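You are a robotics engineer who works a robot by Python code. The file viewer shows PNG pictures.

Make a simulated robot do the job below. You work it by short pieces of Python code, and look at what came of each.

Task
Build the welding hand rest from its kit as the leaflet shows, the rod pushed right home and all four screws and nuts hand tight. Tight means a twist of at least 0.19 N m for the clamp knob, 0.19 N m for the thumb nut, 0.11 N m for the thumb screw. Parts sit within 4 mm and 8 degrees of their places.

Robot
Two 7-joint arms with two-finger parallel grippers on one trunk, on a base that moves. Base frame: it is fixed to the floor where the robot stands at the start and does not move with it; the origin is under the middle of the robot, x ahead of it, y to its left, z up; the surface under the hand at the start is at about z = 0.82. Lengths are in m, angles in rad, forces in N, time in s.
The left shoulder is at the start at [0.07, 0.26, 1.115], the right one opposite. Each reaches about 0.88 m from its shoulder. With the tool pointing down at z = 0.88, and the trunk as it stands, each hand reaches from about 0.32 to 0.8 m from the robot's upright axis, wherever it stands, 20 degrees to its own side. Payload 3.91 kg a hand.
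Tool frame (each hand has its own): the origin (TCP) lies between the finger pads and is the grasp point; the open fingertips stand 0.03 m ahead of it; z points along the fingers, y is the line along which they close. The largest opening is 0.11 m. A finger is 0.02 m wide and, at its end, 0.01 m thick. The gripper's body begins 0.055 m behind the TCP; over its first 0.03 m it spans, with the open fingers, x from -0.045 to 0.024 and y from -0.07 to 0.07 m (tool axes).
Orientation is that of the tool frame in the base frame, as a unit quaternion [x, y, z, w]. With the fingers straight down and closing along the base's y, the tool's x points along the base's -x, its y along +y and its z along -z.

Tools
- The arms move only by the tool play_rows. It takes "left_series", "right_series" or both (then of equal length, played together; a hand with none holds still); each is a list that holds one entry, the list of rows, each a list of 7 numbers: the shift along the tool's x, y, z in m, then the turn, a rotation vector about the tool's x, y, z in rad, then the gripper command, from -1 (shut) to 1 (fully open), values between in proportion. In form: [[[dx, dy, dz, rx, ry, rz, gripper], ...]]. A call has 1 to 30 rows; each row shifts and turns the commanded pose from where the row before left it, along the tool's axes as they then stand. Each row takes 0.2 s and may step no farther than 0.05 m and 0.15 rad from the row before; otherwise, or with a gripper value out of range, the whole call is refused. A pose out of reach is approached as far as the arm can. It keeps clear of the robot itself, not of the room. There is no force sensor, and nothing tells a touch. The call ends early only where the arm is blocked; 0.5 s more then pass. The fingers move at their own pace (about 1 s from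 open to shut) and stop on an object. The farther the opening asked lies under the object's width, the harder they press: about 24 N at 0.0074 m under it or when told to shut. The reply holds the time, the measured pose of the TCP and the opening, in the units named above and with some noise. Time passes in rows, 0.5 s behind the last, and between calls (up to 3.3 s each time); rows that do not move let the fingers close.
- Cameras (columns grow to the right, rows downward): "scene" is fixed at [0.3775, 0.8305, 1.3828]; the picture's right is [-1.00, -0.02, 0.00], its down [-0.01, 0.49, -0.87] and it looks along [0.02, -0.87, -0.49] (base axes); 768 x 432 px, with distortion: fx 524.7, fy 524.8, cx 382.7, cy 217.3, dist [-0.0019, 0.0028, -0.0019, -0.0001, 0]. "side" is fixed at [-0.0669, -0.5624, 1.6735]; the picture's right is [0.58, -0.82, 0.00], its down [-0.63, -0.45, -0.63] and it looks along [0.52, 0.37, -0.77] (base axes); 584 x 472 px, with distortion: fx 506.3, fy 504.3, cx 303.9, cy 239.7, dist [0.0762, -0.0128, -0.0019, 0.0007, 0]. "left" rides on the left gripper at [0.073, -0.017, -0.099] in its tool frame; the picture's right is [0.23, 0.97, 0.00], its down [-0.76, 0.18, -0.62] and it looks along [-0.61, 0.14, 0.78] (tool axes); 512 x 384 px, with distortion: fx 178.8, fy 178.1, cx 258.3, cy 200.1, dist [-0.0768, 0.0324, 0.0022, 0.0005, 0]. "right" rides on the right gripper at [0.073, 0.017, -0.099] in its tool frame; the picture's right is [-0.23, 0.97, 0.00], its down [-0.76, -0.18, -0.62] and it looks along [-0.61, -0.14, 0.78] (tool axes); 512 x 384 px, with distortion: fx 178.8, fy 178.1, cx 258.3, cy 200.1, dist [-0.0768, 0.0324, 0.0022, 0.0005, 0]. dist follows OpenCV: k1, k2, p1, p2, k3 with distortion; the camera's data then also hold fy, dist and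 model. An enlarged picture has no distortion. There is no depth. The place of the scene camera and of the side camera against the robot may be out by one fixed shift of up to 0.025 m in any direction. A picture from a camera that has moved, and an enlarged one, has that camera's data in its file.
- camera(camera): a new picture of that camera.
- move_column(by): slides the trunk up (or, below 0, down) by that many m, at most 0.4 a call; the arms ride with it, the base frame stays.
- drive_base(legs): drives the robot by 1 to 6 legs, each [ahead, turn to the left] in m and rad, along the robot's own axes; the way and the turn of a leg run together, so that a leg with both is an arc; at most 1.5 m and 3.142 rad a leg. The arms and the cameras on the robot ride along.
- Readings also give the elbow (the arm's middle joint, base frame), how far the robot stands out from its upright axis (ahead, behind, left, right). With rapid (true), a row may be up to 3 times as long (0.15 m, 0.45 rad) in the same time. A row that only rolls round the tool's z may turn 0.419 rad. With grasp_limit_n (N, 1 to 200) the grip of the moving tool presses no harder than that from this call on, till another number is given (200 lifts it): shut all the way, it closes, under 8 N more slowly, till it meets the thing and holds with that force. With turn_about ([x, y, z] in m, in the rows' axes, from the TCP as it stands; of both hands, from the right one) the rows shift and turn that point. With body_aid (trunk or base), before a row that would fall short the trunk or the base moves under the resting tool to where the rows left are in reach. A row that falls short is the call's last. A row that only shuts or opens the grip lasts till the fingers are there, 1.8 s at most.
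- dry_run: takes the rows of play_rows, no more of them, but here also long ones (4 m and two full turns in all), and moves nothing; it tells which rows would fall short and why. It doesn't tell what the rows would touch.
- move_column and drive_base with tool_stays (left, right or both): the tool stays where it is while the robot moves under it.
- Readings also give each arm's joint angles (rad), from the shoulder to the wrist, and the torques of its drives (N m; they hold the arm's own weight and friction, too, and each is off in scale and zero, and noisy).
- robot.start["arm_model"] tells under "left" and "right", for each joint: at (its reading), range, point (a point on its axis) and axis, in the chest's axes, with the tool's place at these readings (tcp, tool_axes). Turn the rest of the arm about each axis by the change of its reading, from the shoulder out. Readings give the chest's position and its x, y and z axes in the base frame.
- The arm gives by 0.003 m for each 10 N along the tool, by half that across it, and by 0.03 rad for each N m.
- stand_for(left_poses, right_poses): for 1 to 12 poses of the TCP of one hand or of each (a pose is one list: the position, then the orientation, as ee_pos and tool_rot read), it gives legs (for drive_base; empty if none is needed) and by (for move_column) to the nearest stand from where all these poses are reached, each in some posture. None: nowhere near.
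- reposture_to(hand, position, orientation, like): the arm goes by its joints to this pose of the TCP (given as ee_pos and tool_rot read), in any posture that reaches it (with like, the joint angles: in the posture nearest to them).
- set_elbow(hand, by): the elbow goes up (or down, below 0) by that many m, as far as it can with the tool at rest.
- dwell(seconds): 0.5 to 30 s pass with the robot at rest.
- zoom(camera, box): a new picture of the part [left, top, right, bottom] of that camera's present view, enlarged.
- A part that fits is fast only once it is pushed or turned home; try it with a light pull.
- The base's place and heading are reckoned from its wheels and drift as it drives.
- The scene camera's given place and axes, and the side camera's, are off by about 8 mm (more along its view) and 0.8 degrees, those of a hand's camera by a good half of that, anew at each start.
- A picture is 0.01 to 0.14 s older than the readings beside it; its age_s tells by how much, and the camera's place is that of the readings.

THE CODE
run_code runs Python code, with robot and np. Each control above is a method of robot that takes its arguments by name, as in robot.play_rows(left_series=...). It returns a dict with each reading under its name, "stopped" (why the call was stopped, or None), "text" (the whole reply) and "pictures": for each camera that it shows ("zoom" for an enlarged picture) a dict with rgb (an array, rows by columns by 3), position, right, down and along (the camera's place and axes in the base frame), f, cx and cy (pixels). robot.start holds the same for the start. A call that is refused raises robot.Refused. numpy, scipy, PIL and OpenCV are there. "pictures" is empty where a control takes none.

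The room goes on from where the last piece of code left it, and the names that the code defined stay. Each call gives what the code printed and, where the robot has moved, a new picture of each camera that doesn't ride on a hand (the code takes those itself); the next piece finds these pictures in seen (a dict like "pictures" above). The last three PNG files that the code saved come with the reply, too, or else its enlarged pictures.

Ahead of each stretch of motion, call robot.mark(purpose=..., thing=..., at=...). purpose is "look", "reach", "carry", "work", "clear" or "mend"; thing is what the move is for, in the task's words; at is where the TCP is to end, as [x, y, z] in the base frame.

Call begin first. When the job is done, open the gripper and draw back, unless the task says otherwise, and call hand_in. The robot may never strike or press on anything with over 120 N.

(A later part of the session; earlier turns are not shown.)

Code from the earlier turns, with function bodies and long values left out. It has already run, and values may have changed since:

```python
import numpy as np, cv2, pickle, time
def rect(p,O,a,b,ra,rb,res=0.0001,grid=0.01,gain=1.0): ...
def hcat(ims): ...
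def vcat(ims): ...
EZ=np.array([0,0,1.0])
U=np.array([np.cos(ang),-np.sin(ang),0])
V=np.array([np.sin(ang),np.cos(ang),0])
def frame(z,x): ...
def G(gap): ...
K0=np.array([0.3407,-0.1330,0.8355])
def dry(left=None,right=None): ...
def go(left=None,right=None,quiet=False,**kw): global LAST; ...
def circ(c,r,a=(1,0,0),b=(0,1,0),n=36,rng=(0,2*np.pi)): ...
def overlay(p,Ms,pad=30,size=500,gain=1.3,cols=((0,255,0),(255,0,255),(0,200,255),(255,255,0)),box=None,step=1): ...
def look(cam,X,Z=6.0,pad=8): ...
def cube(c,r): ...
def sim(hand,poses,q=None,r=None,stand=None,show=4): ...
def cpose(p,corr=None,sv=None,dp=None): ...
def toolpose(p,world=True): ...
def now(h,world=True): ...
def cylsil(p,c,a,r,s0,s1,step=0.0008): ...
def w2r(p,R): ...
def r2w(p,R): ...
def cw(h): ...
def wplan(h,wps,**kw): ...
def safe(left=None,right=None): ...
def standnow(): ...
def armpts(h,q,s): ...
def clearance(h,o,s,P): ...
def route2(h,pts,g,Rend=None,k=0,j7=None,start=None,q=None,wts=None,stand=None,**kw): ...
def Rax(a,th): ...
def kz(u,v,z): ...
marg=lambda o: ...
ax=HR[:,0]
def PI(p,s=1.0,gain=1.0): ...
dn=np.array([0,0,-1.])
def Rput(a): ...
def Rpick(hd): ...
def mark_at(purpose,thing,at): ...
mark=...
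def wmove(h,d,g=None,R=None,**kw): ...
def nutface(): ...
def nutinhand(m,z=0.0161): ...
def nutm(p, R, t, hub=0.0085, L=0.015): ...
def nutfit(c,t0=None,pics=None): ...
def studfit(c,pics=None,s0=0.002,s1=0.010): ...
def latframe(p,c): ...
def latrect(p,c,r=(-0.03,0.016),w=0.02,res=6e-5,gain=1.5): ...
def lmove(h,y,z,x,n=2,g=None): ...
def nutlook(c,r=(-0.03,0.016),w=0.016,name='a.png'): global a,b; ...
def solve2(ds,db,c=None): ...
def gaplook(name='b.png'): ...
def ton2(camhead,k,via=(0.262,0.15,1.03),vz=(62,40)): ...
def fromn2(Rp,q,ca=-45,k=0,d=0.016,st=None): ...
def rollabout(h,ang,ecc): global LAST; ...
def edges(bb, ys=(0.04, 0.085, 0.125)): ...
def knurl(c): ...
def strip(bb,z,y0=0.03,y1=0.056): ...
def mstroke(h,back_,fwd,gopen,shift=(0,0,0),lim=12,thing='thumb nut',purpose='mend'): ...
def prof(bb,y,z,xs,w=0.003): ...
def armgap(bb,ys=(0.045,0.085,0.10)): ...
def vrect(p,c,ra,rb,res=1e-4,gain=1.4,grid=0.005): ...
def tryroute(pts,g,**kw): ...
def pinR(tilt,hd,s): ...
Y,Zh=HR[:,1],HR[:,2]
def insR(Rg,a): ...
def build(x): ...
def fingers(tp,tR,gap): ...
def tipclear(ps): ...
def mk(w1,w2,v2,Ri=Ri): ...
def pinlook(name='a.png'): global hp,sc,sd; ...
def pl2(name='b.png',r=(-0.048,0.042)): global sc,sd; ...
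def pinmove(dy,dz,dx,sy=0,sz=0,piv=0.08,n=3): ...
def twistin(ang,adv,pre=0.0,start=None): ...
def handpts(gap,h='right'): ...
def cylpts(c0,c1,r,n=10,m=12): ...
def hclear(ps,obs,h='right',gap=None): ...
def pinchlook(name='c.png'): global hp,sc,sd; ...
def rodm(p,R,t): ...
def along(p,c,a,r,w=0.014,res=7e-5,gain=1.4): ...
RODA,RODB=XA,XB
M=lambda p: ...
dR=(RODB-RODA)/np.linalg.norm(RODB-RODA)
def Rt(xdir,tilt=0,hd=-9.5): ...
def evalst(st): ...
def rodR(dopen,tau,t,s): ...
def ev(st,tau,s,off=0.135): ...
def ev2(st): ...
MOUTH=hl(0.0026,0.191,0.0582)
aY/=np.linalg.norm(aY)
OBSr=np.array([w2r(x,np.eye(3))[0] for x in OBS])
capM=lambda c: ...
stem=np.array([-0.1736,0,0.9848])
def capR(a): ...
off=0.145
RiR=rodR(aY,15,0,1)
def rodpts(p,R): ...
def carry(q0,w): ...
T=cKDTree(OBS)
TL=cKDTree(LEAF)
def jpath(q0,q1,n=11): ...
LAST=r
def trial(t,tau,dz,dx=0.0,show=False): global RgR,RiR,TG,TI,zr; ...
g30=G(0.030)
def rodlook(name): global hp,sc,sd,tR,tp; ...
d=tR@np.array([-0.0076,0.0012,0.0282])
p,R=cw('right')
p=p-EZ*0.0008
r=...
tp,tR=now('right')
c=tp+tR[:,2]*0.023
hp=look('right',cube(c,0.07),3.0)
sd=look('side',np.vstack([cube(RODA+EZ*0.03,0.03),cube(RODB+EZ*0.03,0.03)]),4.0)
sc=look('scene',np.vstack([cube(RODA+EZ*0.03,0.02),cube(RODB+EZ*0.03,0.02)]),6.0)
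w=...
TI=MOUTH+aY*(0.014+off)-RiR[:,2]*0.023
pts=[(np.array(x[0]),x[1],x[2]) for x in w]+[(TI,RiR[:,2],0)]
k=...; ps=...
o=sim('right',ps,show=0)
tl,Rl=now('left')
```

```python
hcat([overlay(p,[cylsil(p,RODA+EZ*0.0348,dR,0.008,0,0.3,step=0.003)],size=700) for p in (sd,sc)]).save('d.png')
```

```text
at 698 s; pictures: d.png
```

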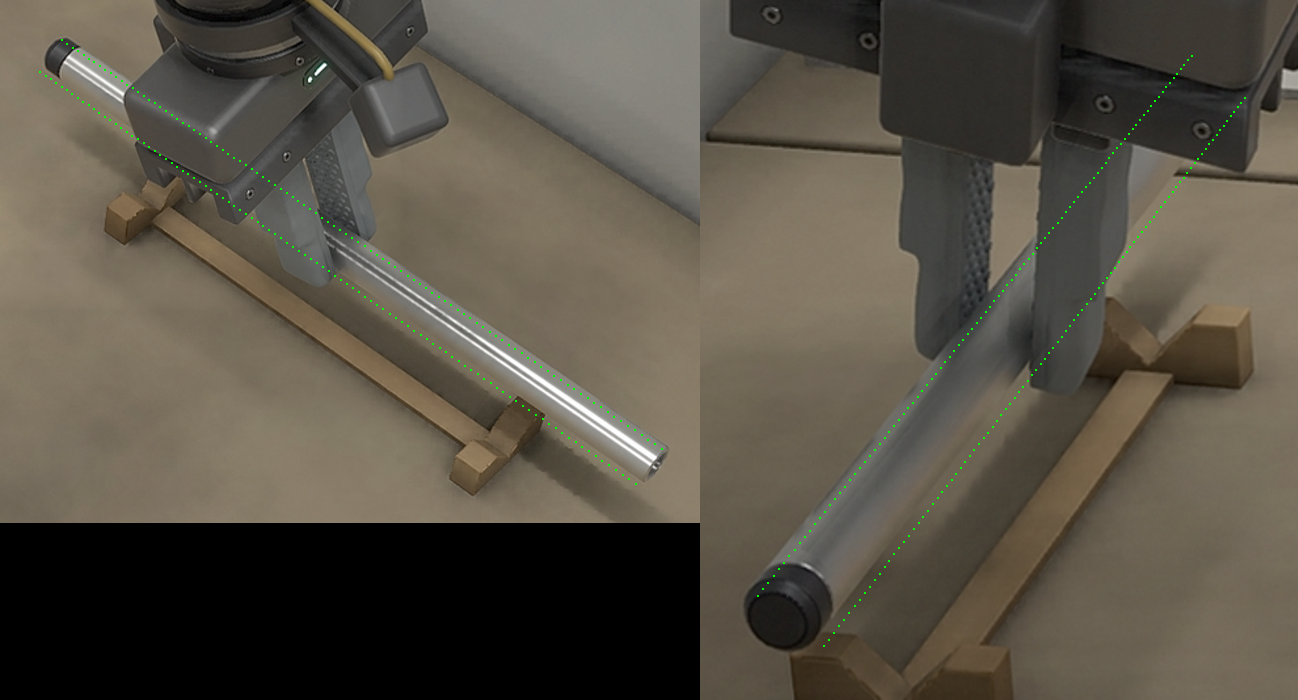

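```python
mark('carry','rod',ps[-1][0]); r=go(right=ps); print(r['right_elbow'])
def mouthlook(name,r=(-0.06,0.16)):
    global sc,lp,sd
    sc=look('scene',np.vstack([cube(MOUTH,0.025),cube(MOUTH+aY*0.06,0.02)]),6.0); lp=look('left',np.vstack([cube(MOUTH,0.03),cube(MOUTH+aY*0.1,0.03)]),6.0); sd=look('side',cube(MOUTH+aY*0.01,0.04),6.0)
    ims=[]
    for p in (sc,lp,sd):
        ims.append(overlay(p,[cylsil(p,MOUTH,aY,0.008,0.0,0.07,step=0.002),circ(MOUTH,0.008,ax,Zh,n=48)],size=600,pad=50))
    hcat(ims).save(name)
mouthlook('a.png')
```

```text
right p [0.4016 0.1907 1.1004] err mm [-0.1 -0.  -0.9] mrad [ 3.6 -0.5 -0.3] read err [ 0.2 -0.8 -0.6] gap 0.0146 q [1.79, -0.23, -1.93, 1.61, -0.94, 0.1, -1.13]
clock 705.8 chest z 1.3773 stopped None
[0.3825, -0.0917, 1.4437]
at 706 s; pictures: scene, side, a.png
```

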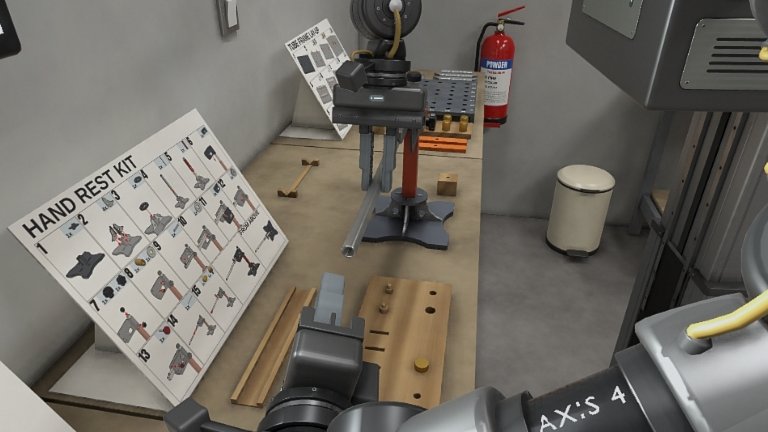

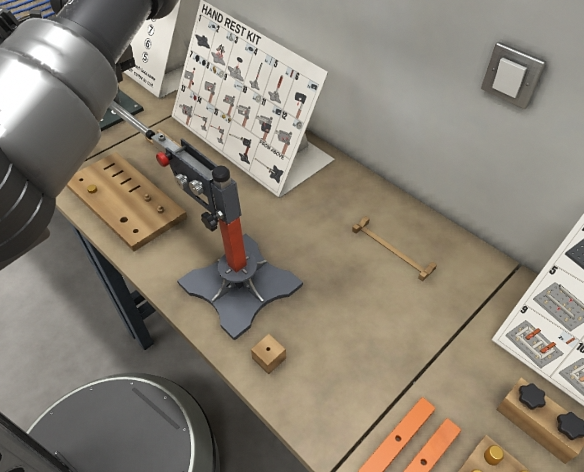

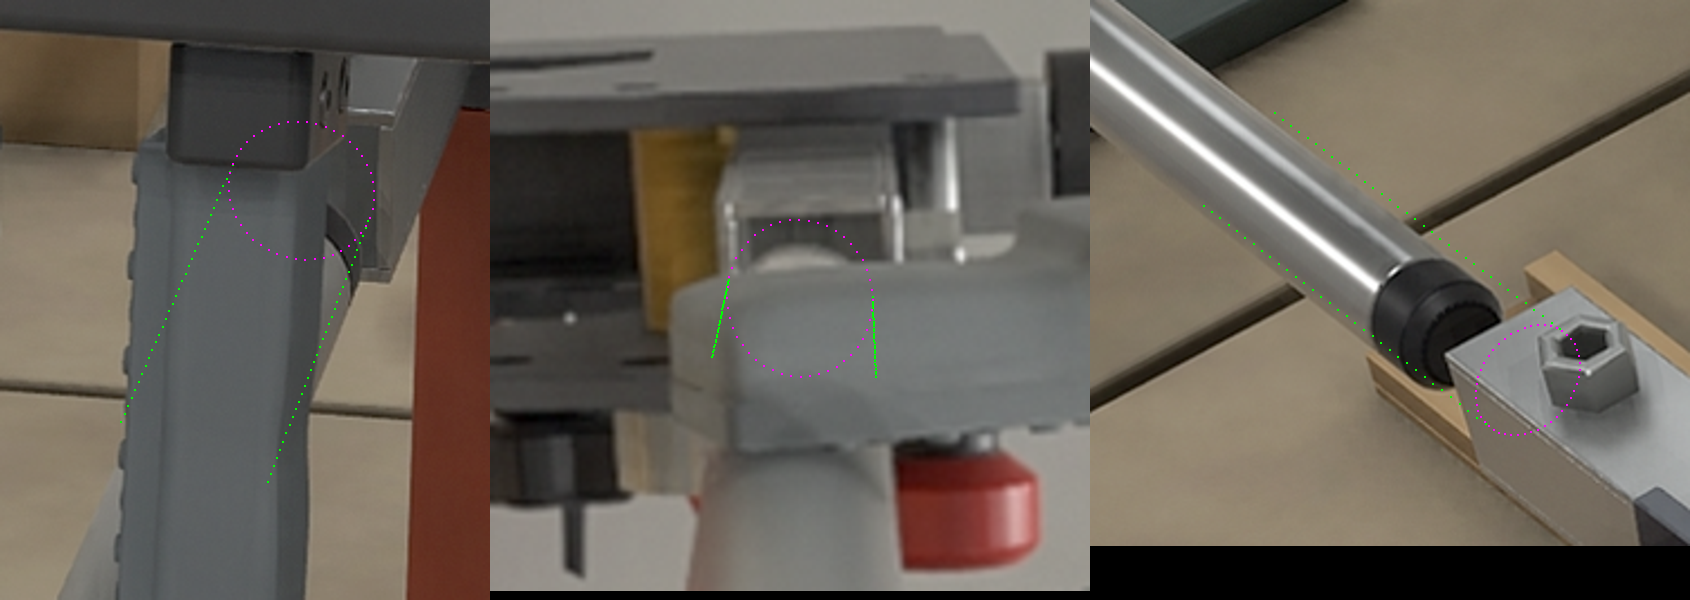

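```python
aU=np.cross(aY,EZ); aU/=np.linalg.norm(aU); aZ=np.cross(aU,aY); RM_=np.stack([aU,aY,aZ],1)   # x, y(axis), z
def rodviews(name):
    global sc,sd,lp
    sc=look('scene',np.vstack([cube(MOUTH+aY*s,0.02) for s in (0,0.15,0.32)]),6.0); sd=look('side',np.vstack([cube(MOUTH+aY*s,0.025) for s in (-0.03,0.17)]),6.0)
    lp=look('left',np.vstack([cube(MOUTH+aY*s,0.02) for s in (0,0.15,0.32)]),6.0)
    ims=[]
    for p,rr in ((sc,(-0.03,0.33)),(sd,(-0.06,0.19)),(lp,(-0.03,0.33))):
        cam=cpose(p)[1]; n=np.cross(aY,MOUTH-cam); n/=np.linalg.norm(n)
        if (n@aU+n@aZ*1.5)<0: n=-n
        print(np.round(RM_.T@n,3))
        # plane through the axis, squeezed along it
        ims.append(rect(p,MOUTH,aY*2.5,n,(rr[0]/2.5,rr[1]/2.5),(-0.014,0.014),res=1e-4,grid=0.004,gain=1.5))
    vcat(ims).save(name)
rodviews('c.png')
```

```text
[0.94  0.    0.342]
[0.871 0.    0.491]
[-0.158  0.     0.987]
at 706 s; pictures: c.png
```

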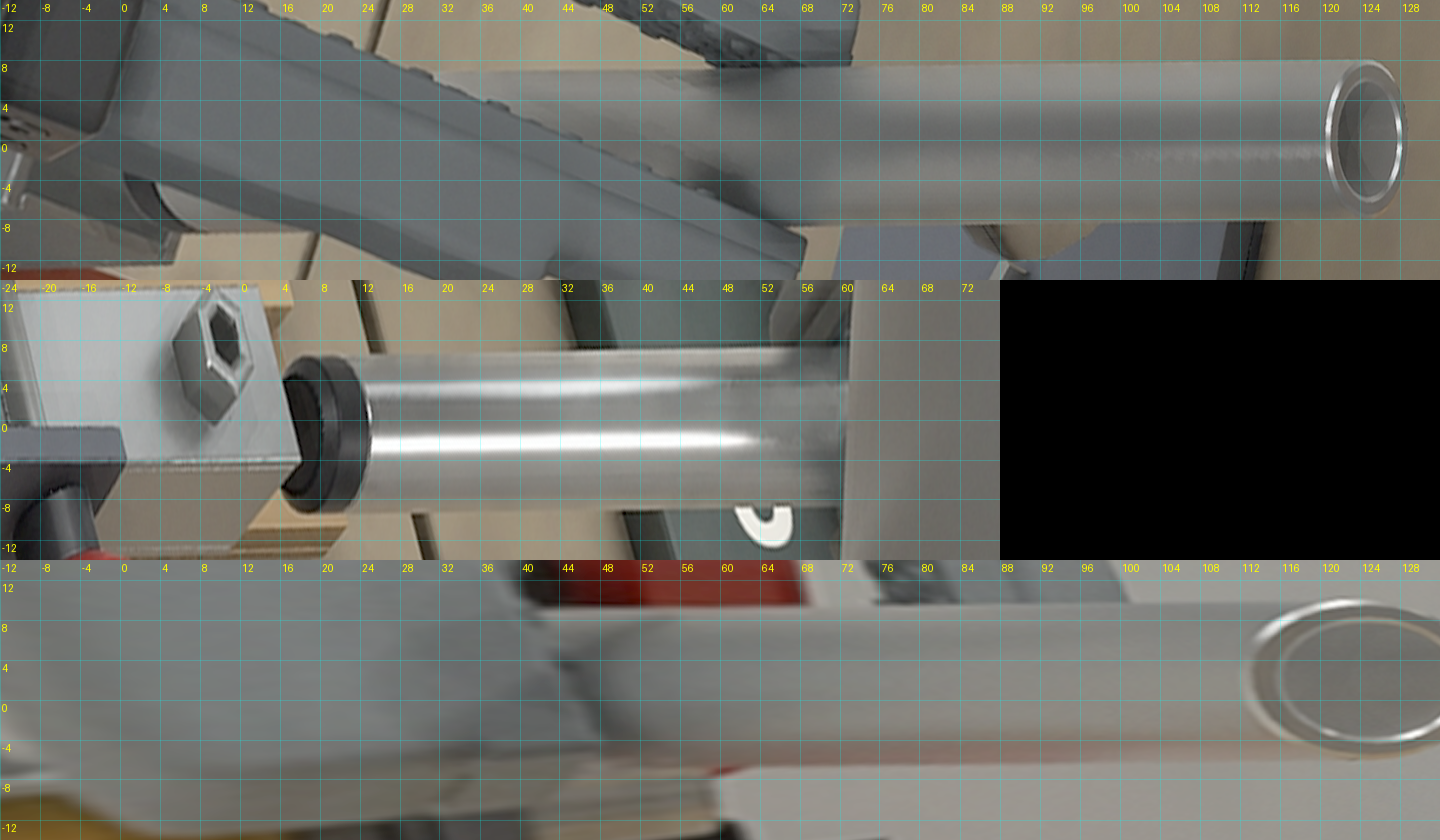

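```python
p,R=cw('right'); REFsd=sd
Rn=Rax(aZ,0.004)@Rax(aU,-0.004)@R
print(RM_.T@(Rn@R.T@aY))
p1=p+aU*0.0006+aZ*0.0001
ps=[(*w2r(p1-aY*s*1e-3,Rn),-1.0) for s in (4,8,11,14,17,20,24,29,34,39,44)]
safe(right=ps); mark('work','rod',ps[-1][0]); r=go(right=ps); print(r['right_joint torques']); rodviews('a.png')
```

```text
[-0.004  1.    -0.004]
right p [0.3937 0.1473 1.1028] err mm [-0.5 -0.1  0. ] mrad [-0.8 -1.8  5.1] read err [-0.2  0.1 -0.2] gap 0.0146 q [1.81, -0.13, -1.94, 1.77, -0.92, 0.05, -1.11]
clock 708.3 chest z 1.3797 stopped None
[25.37, 2.29, 7.59, -1.72, 0.49, 0.17, 0.07]
[0.94  0.    0.342]
[0.871 0.    0.491]
[-0.161 -0.     0.987]
at 708 s; pictures: scene, side, a.png
```

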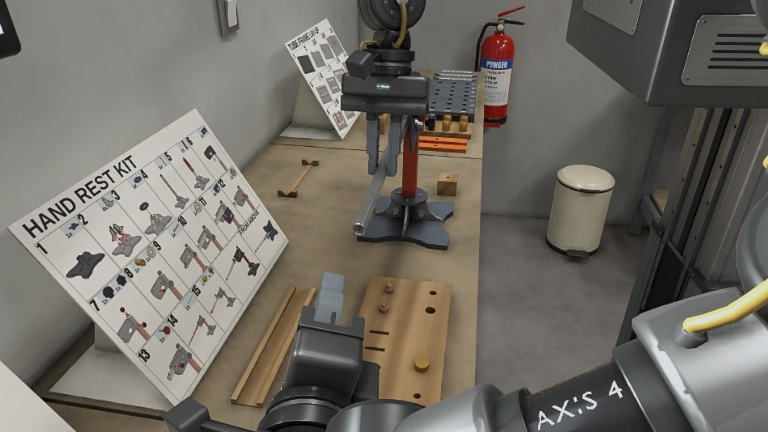

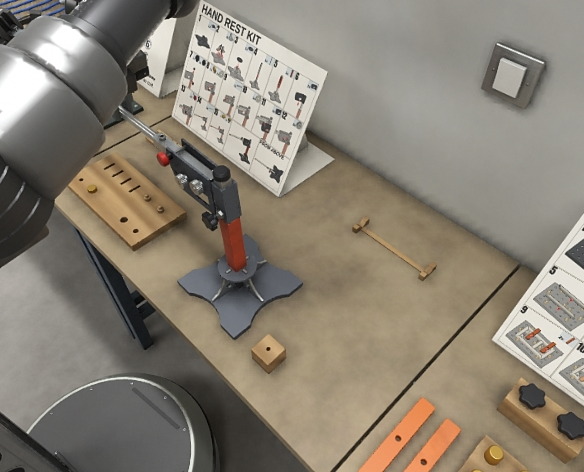

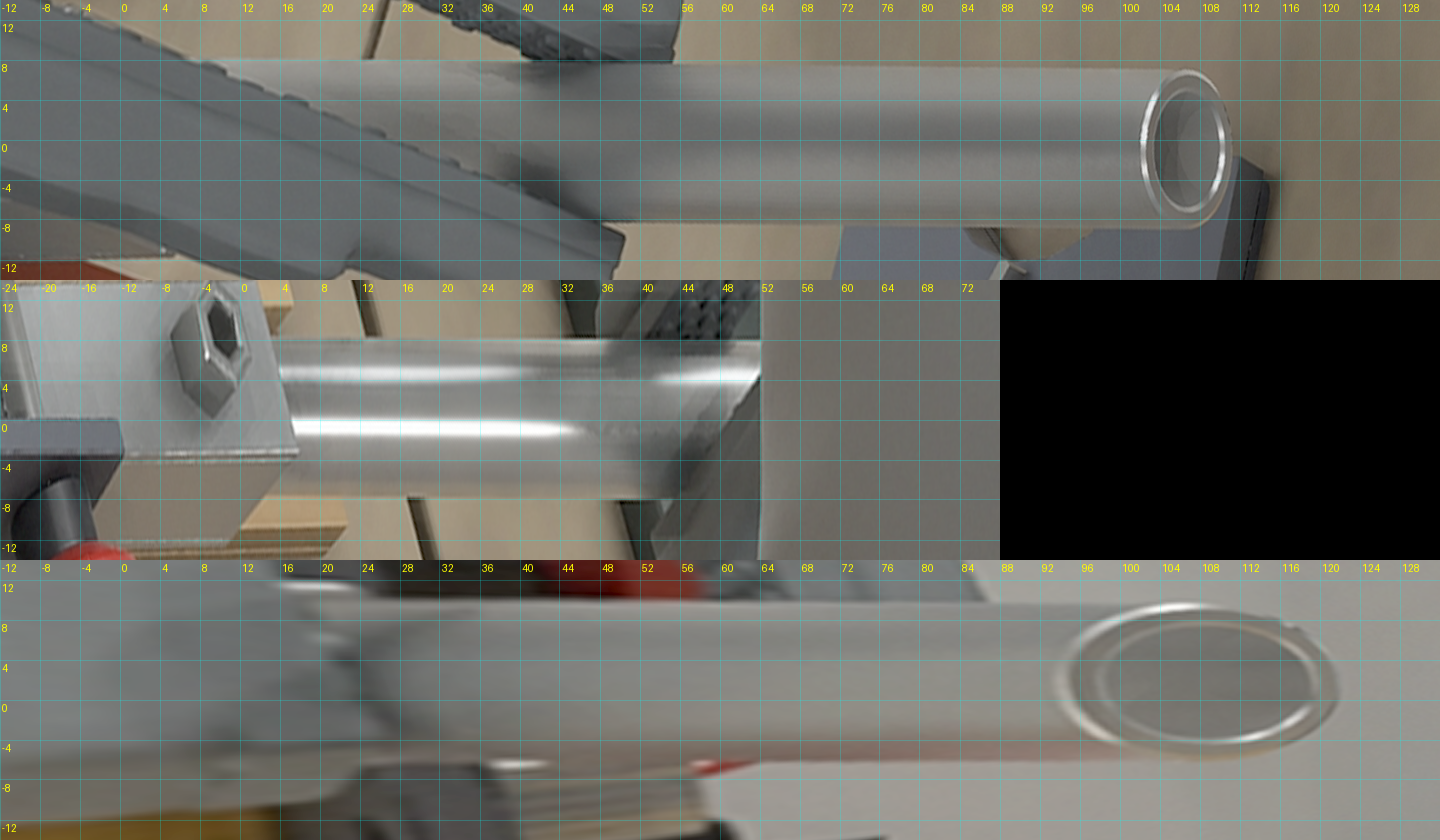

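```python
p,R=cw('right')
ps=[(*w2r(p-aY*s*1e-3-aU*0.0003,R),-1.0) for s in (5,10,15,20,24,28,31)]
safe(right=ps); mark('work','rod',ps[-1][0]); r=go(right=ps); print(r['right_joint torques']); rodviews('c.png')
```

```text
right p [0.3899 0.1172 1.103 ] err mm [ 1.7  0.2 -0.6] mrad [-0.6 -2.4  0.2] read err [0.5 1.1 1.4] gap 0.0146 q [1.81, -0.05, -1.95, 1.87, -0.93, 0.02, -1.1]
clock 710.1 chest z 1.3797 stopped None
[25.51, 2.24, 7.49, -1.22, 0.55, 0.29, 0.12]
[0.94  0.    0.342]
[0.871 0.    0.491]
[-0.158 -0.     0.987]
at 710 s; pictures: scene, side, c.png
```

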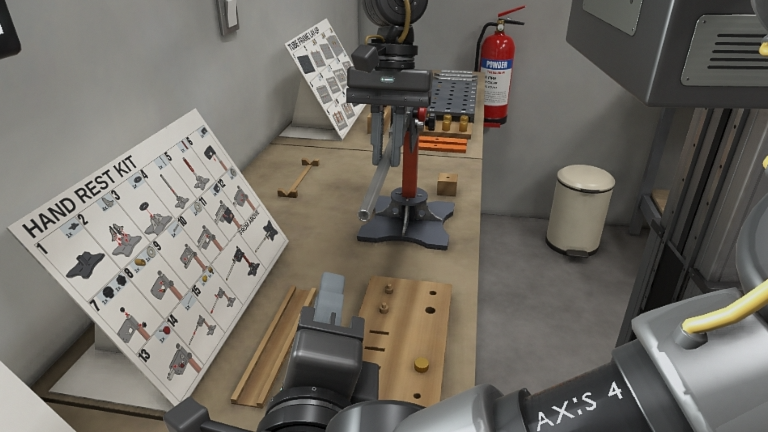

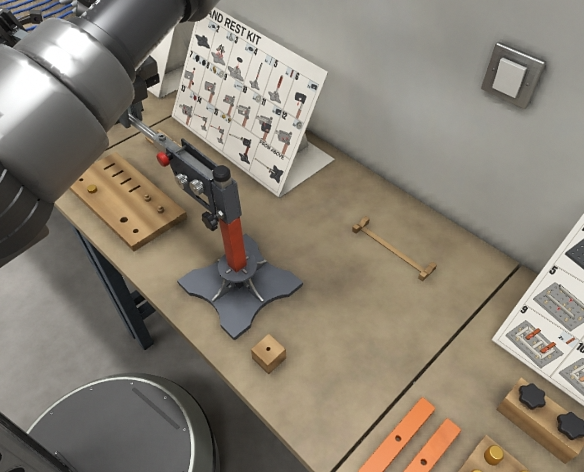

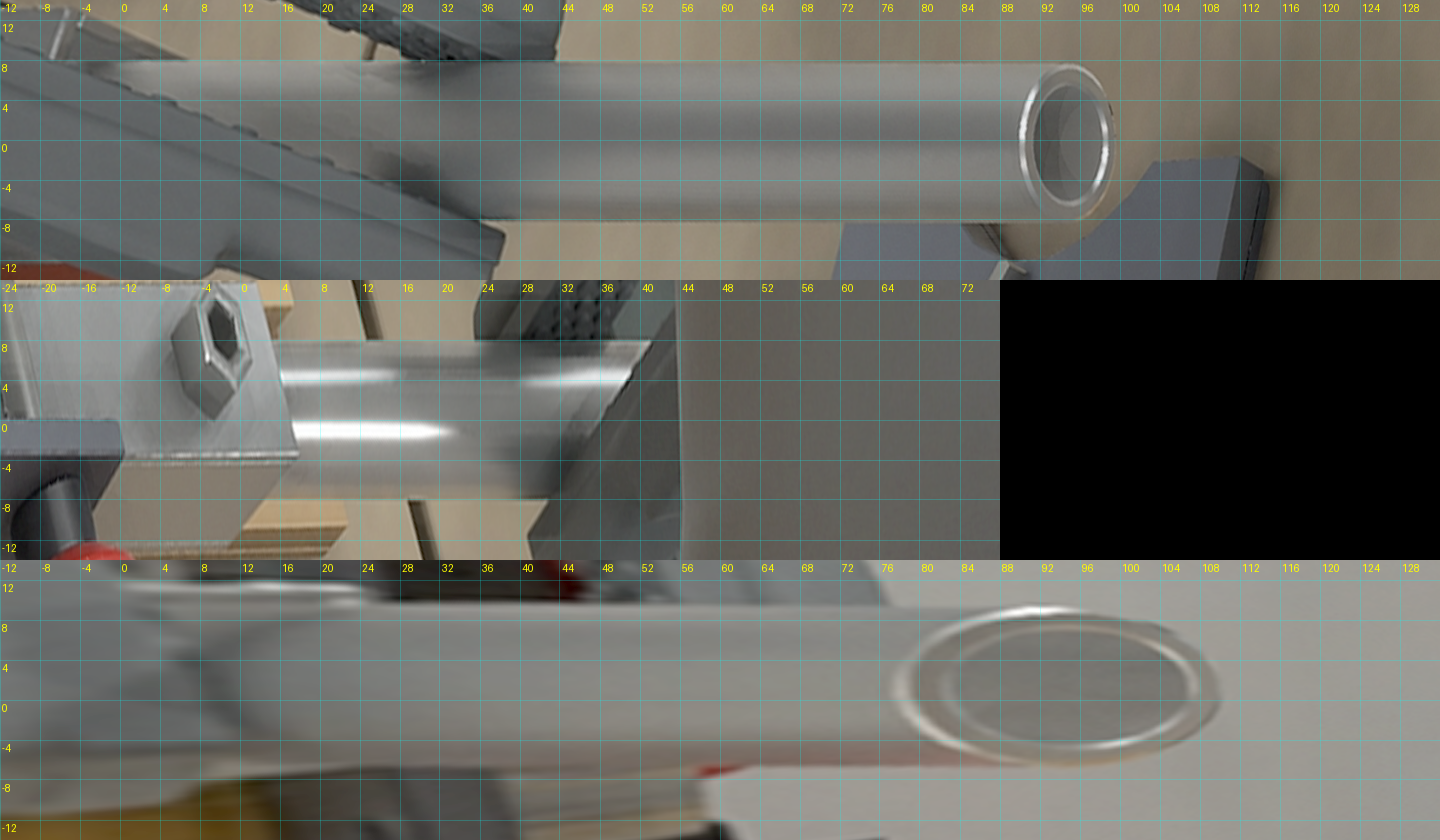

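```python
def headshift(name):
    global sd,sc
    sd=look('side',cube(MOUTH+aY*0.02,0.06),6.0); sc=look('scene',cube(MOUTH+aY*0.232,0.03),6.0)
    ims=[]
    for p,rr in ((sd,(-0.03,0.11)),(sc,(0.17,0.31))):
        cam=cpose(p)[1]; n=np.cross(aY,MOUTH-cam); n/=np.linalg.norm(n)
        if n@aU<0: n=-n
        ims.append(rect(p,MOUTH,aY,n,rr,(-0.016,0.018),res=1e-4,grid=0.004,gain=1.5))
    im=vcat(ims); return im
i0=headshift('')
p,R=cw('right')
ps=[(*w2r(p-aY*s*1e-3,R),-1.0) for s in (3,5.5,7.5,9,10)]
safe(right=ps); mark('work','rod',ps[-1][0]); r=go(right=ps); print(r['right_joint torques'])
vcat([i0,headshift('')]).save('a.png')
```

```text
right p [0.3879 0.1095 1.1037] err mm [ 1.6  2.3 -0.2] mrad [-1.6 -2.5  0.5] read err [ 1.3  1.5 -0.8] gap 0.0146 q [1.81, -0.03, -1.95, 1.89, -0.93, 0.01, -1.1]
clock 711.2 chest z 1.3797 stopped None
[24.83, 3.83, 6.11, -0.41, 0.15, 0.29, 0.07]
at 711 s; pictures: scene, side, a.png
```

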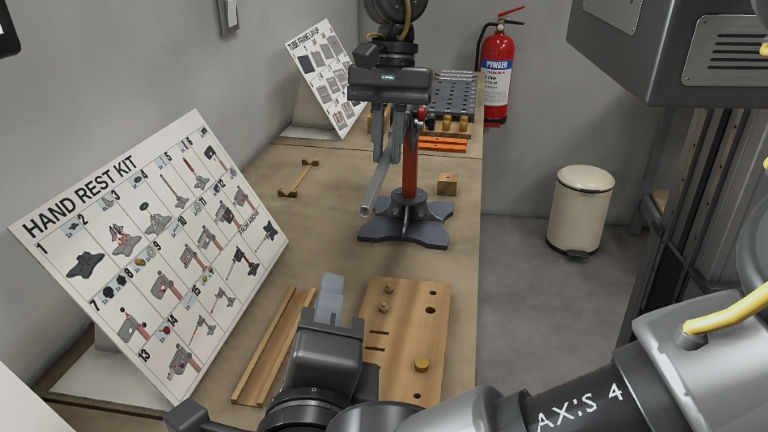

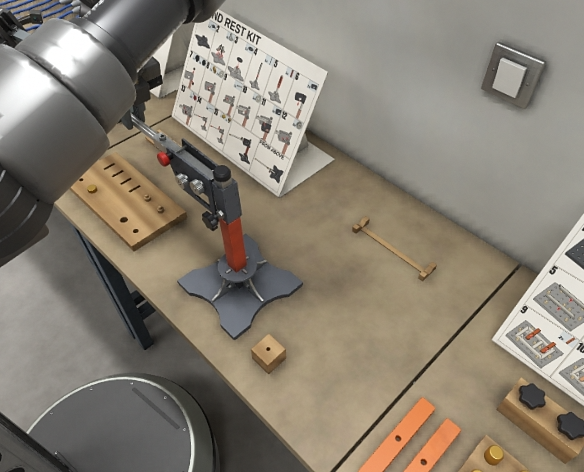

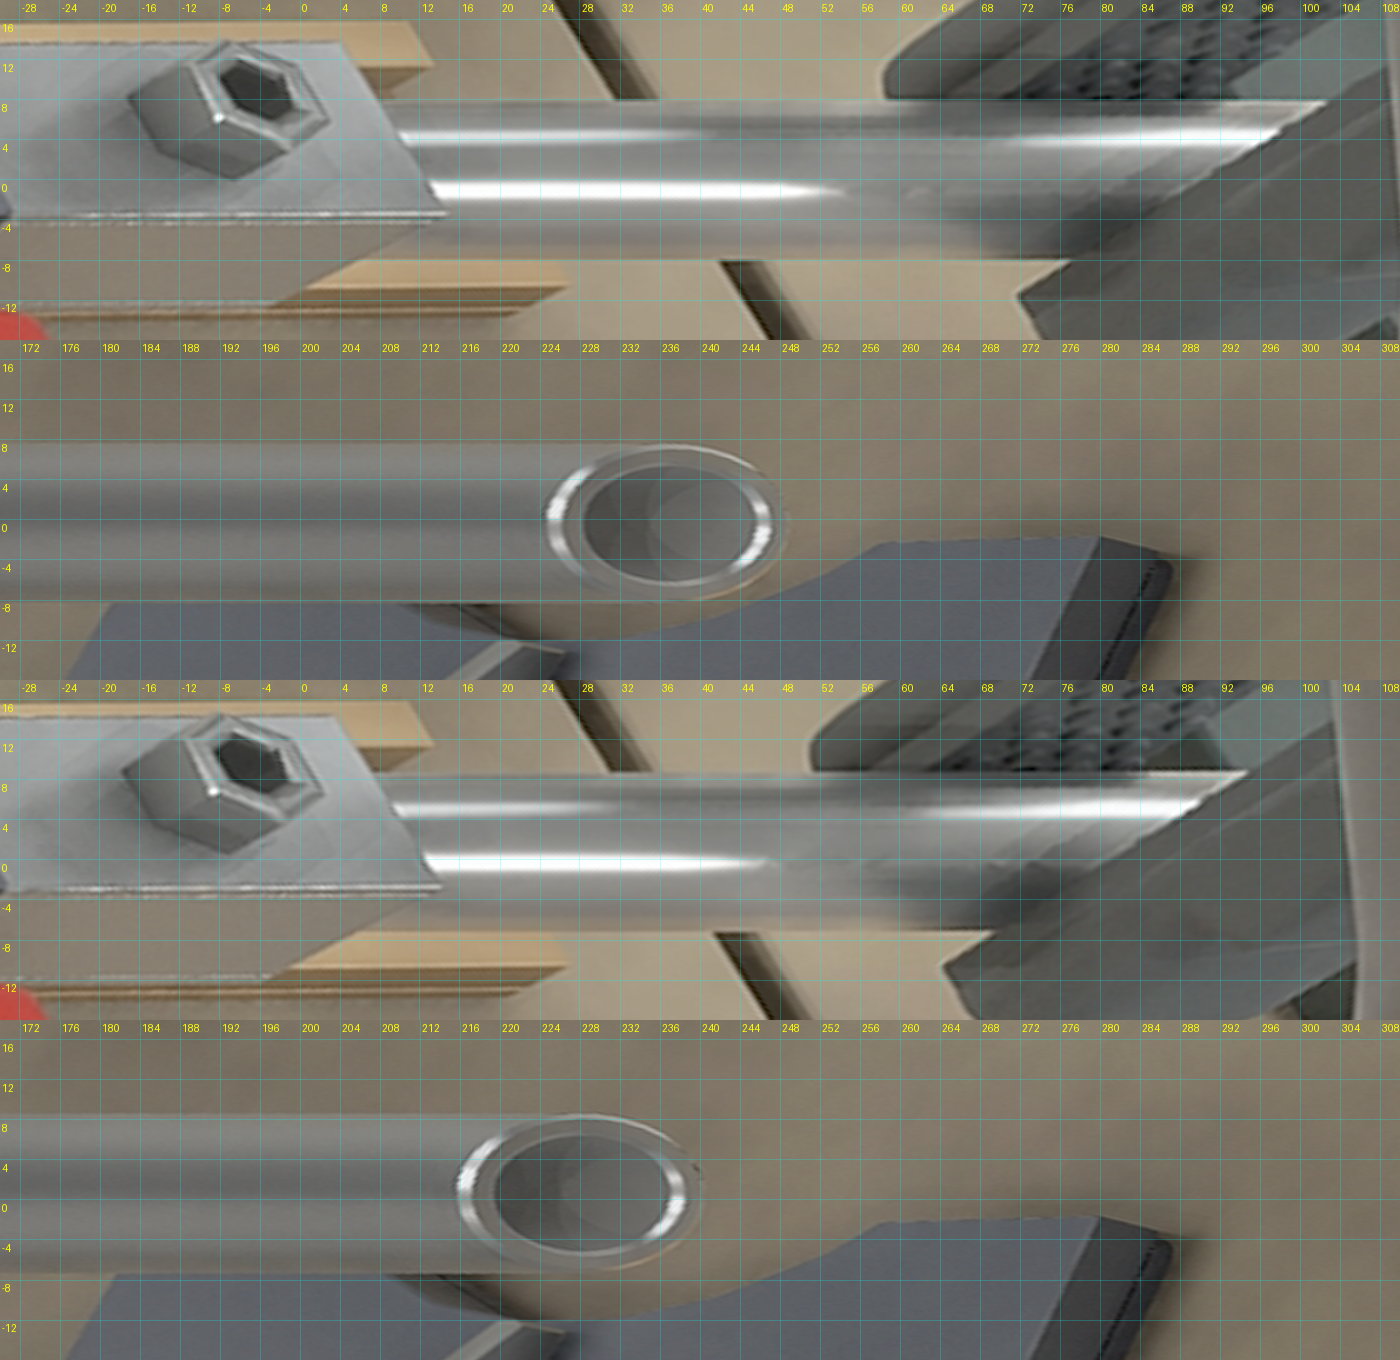

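```python
i0=headshift('')
p,R=cw('right')
ps=[(*w2r(p-aY*s*1e-3,R),-1.0) for s in (1.5,3)]
safe(right=ps); mark('work','rod',ps[-1][0]); r=go(right=ps); print(r['right_joint torques'])
vcat([i0,headshift('')]).save('c.png')
```

```text
right p [0.3859 0.1083 1.1036] err mm [ 0.2  4.1 -0.4] mrad [ 0.7 -4.   1.1] read err [-0.4  3.6  0.7] gap 0.0146 q [1.81, -0.02, -1.95, 1.9, -0.92, 0.0, -1.1]
clock 712.0 chest z 1.3798 stopped None
[24.42, 4.21, 5.23, -0.22, -0.51, 0.69, 0.23]
at 712 s; pictures: scene, side, c.png
```

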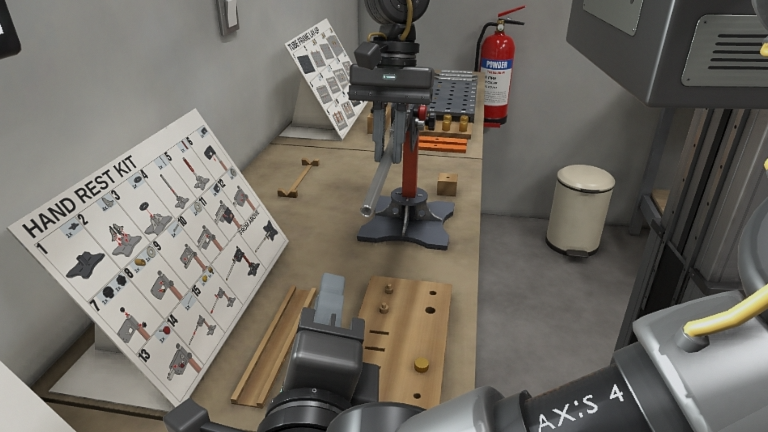

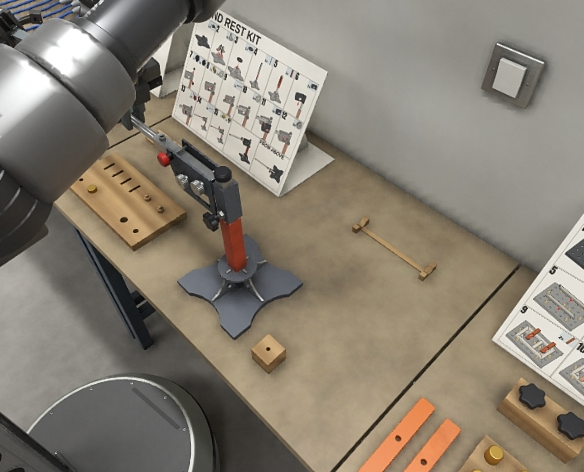

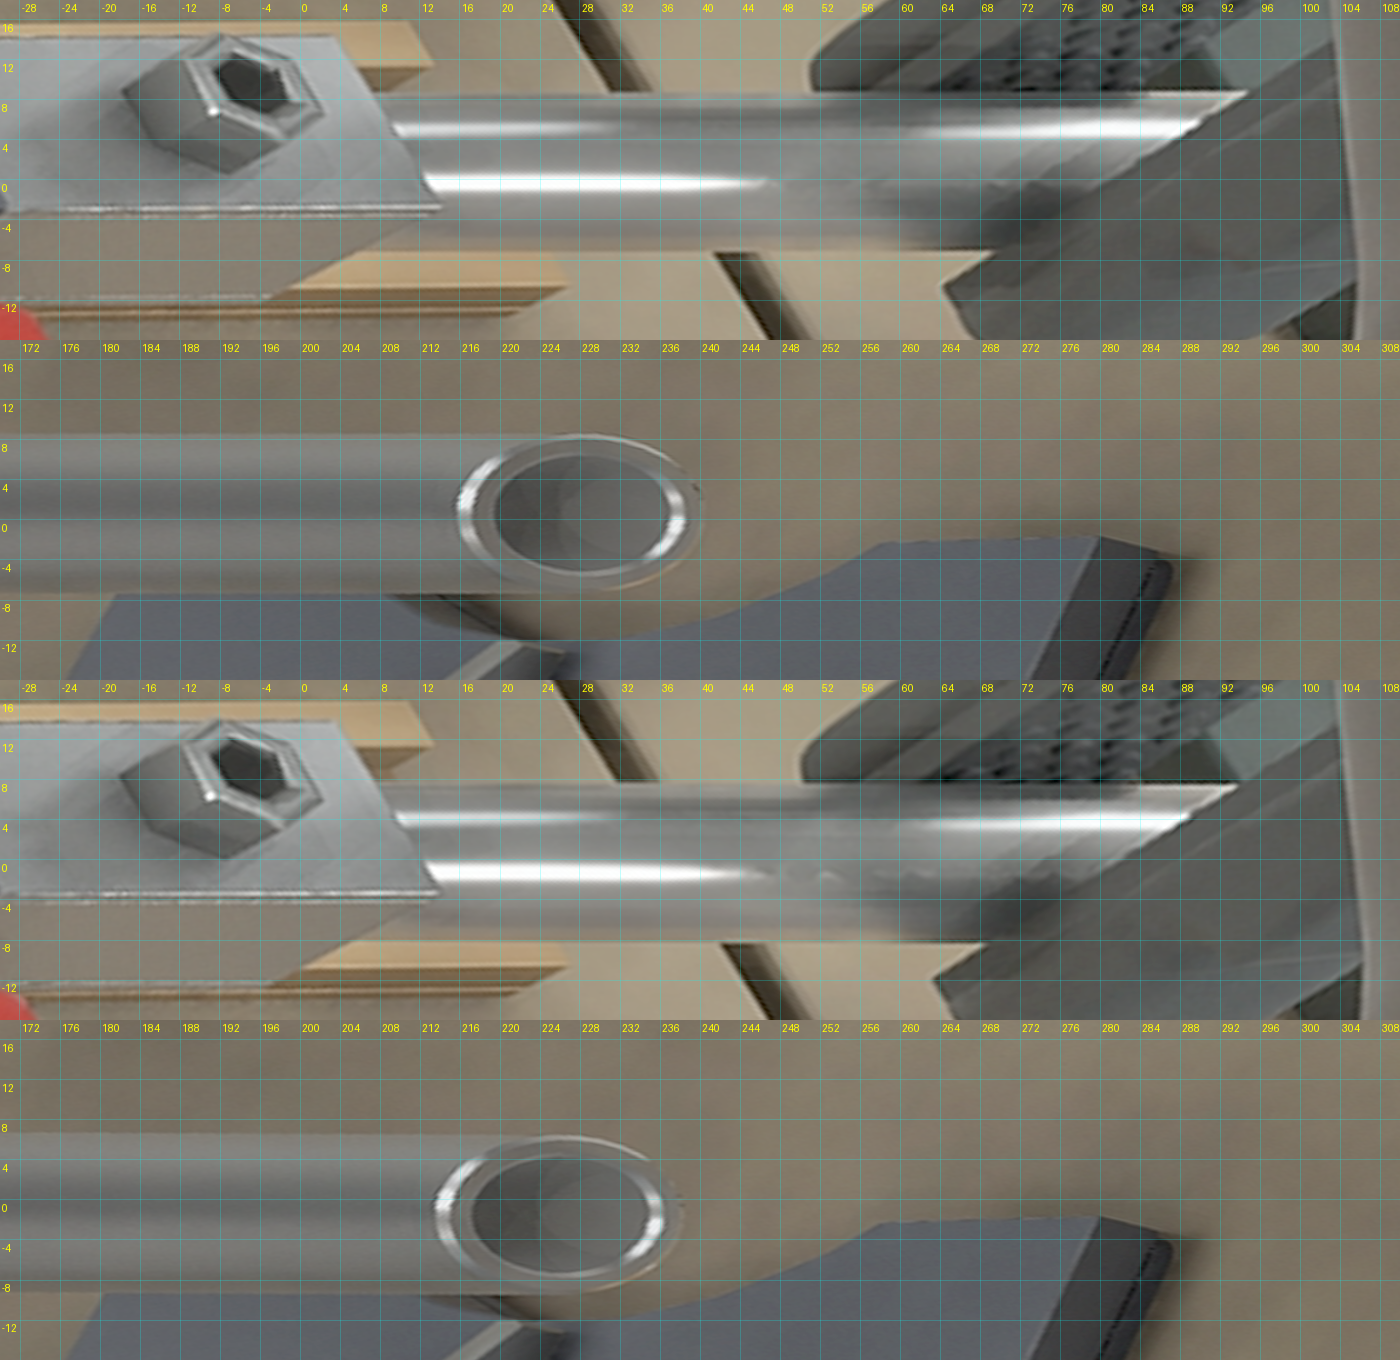

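```python
A0=kz(0.224,0.1245,0.828); A1=kz(0.371,0.1245,1.088); up=(A1-A0)/np.linalg.norm(A1-A0)
c=A0+V*0.045+up*0.05
p=look('scene',cube(c,0.05),6.0); p2=look('side',cube(c,0.05),6.0)
hcat([rect(q,A0,-V,up,(-0.085,0.0),(0.0,0.1),res=1e-4,grid=0.01,gain=1.3) for q in (p,p2)]).save('b.png')
```

```text
at 712 s; pictures: b.png
```

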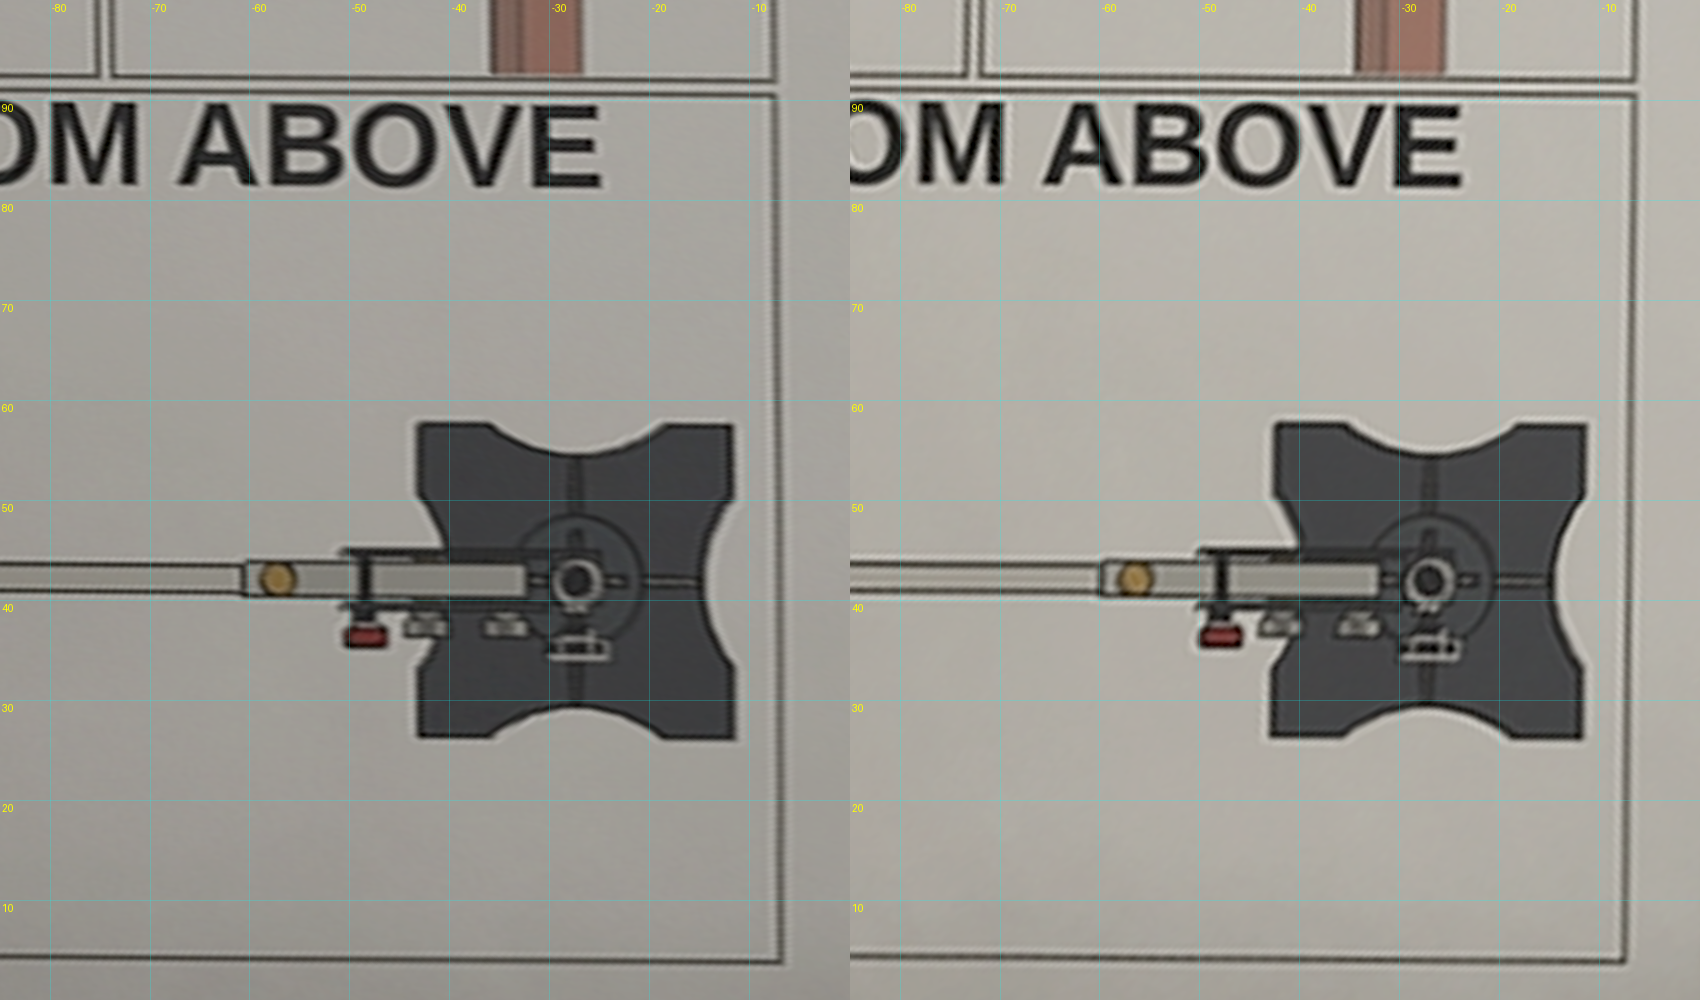

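```python
c=A0+V*0.06+up*0.042
p=look('scene',cube(c,0.06),6.0); p2=look('side',cube(c,0.06),6.0)
vcat([rect(q,A0,-V,up,(-0.115,-0.005),(0.024,0.06),res=7e-5,grid=0.005,gain=1.3) for q in (p,p2)]).save('d.png')
```

```text
at 712 s; pictures: d.png
```

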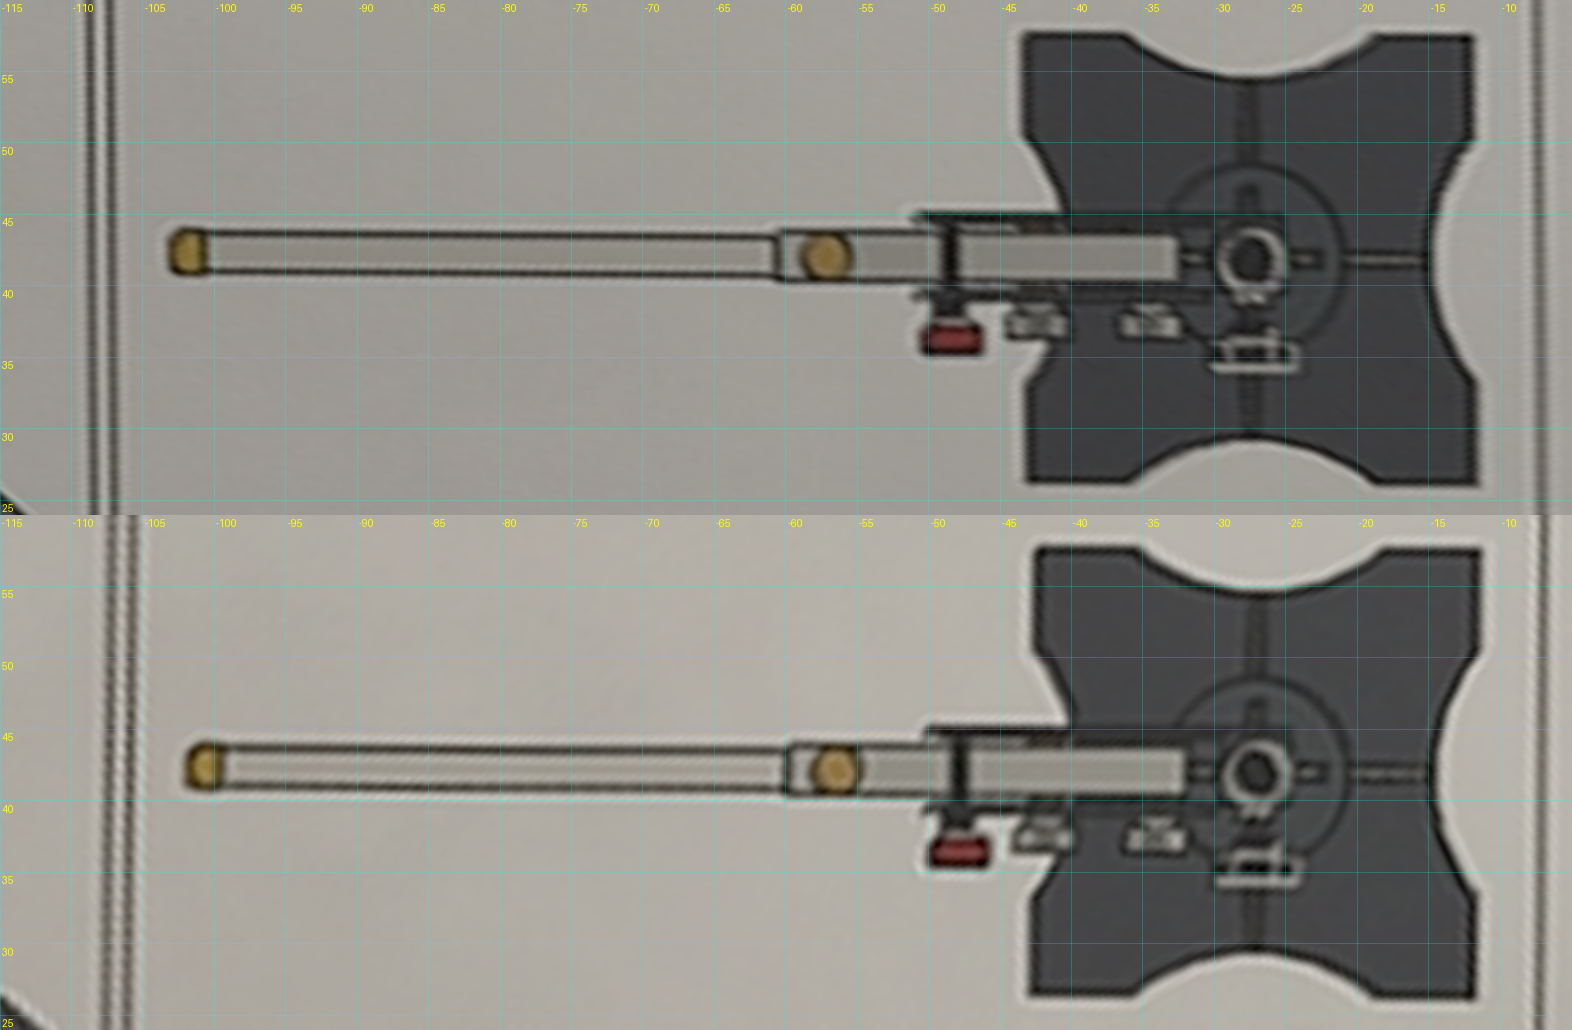

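```python
p,R=cw('right'); pr_=[(*w2r(p+aY*s*1e-3,R),-1.0) for s in (1.5,3.2)]
mark('work','rod',pr_[-1][0]); r=go(right=pr_); print(r['right_joint torques'])
tl,Rl=now('left'); pl_,Rc=cw('left'); eL=tl-pl_
hpL=look('left',cube(tl+Rl[:,2]*0.028,0.02),6.0)
def capmodel(p,R,t):
    # R[:,2] = stem direction, t = centre of the top face
    a=R[:,2]; return np.vstack([circ(t,0.006,R[:,0],R[:,1],n=60),cylsil(p,t,a,0.0087,0.0045,0.013,step=0.0005)])
tl,Rl=toolpose(hpL); Rs=Rl@frame(stem,np.array([1.,0,0])); tc=tl+Rl@np.array([0.0001,-0.0002,0.02])
M=np.vstack([circ(tc+Rs[:,2]*s,rr,Rs[:,0],Rs[:,1],n=70) for s,rr in ((0,0.0062),(0.004,0.0088),(0.0133,0.0088),(0.0205,0.0055))])
overlay(hpL,[M],size=700,pad=50).save('a.png'); print(eL)
```

```text
right p [0.3861 0.109  1.1038] err mm [-0.3  1.6 -0.1] mrad [-0.4 -2.1 -1.7] read err [0.6 1.9 0.4] gap 0.0146 q [1.81, -0.03, -1.95, 1.9, -0.93, 0.0, -1.1]
clock 712.6 chest z 1.3797 stopped None
[24.69, 2.42, 6.81, -1.08, 0.11, 0.46, 0.2]
[-0.0068  0.0002  0.003 ]
at 713 s; pictures: scene, side, a.png
```

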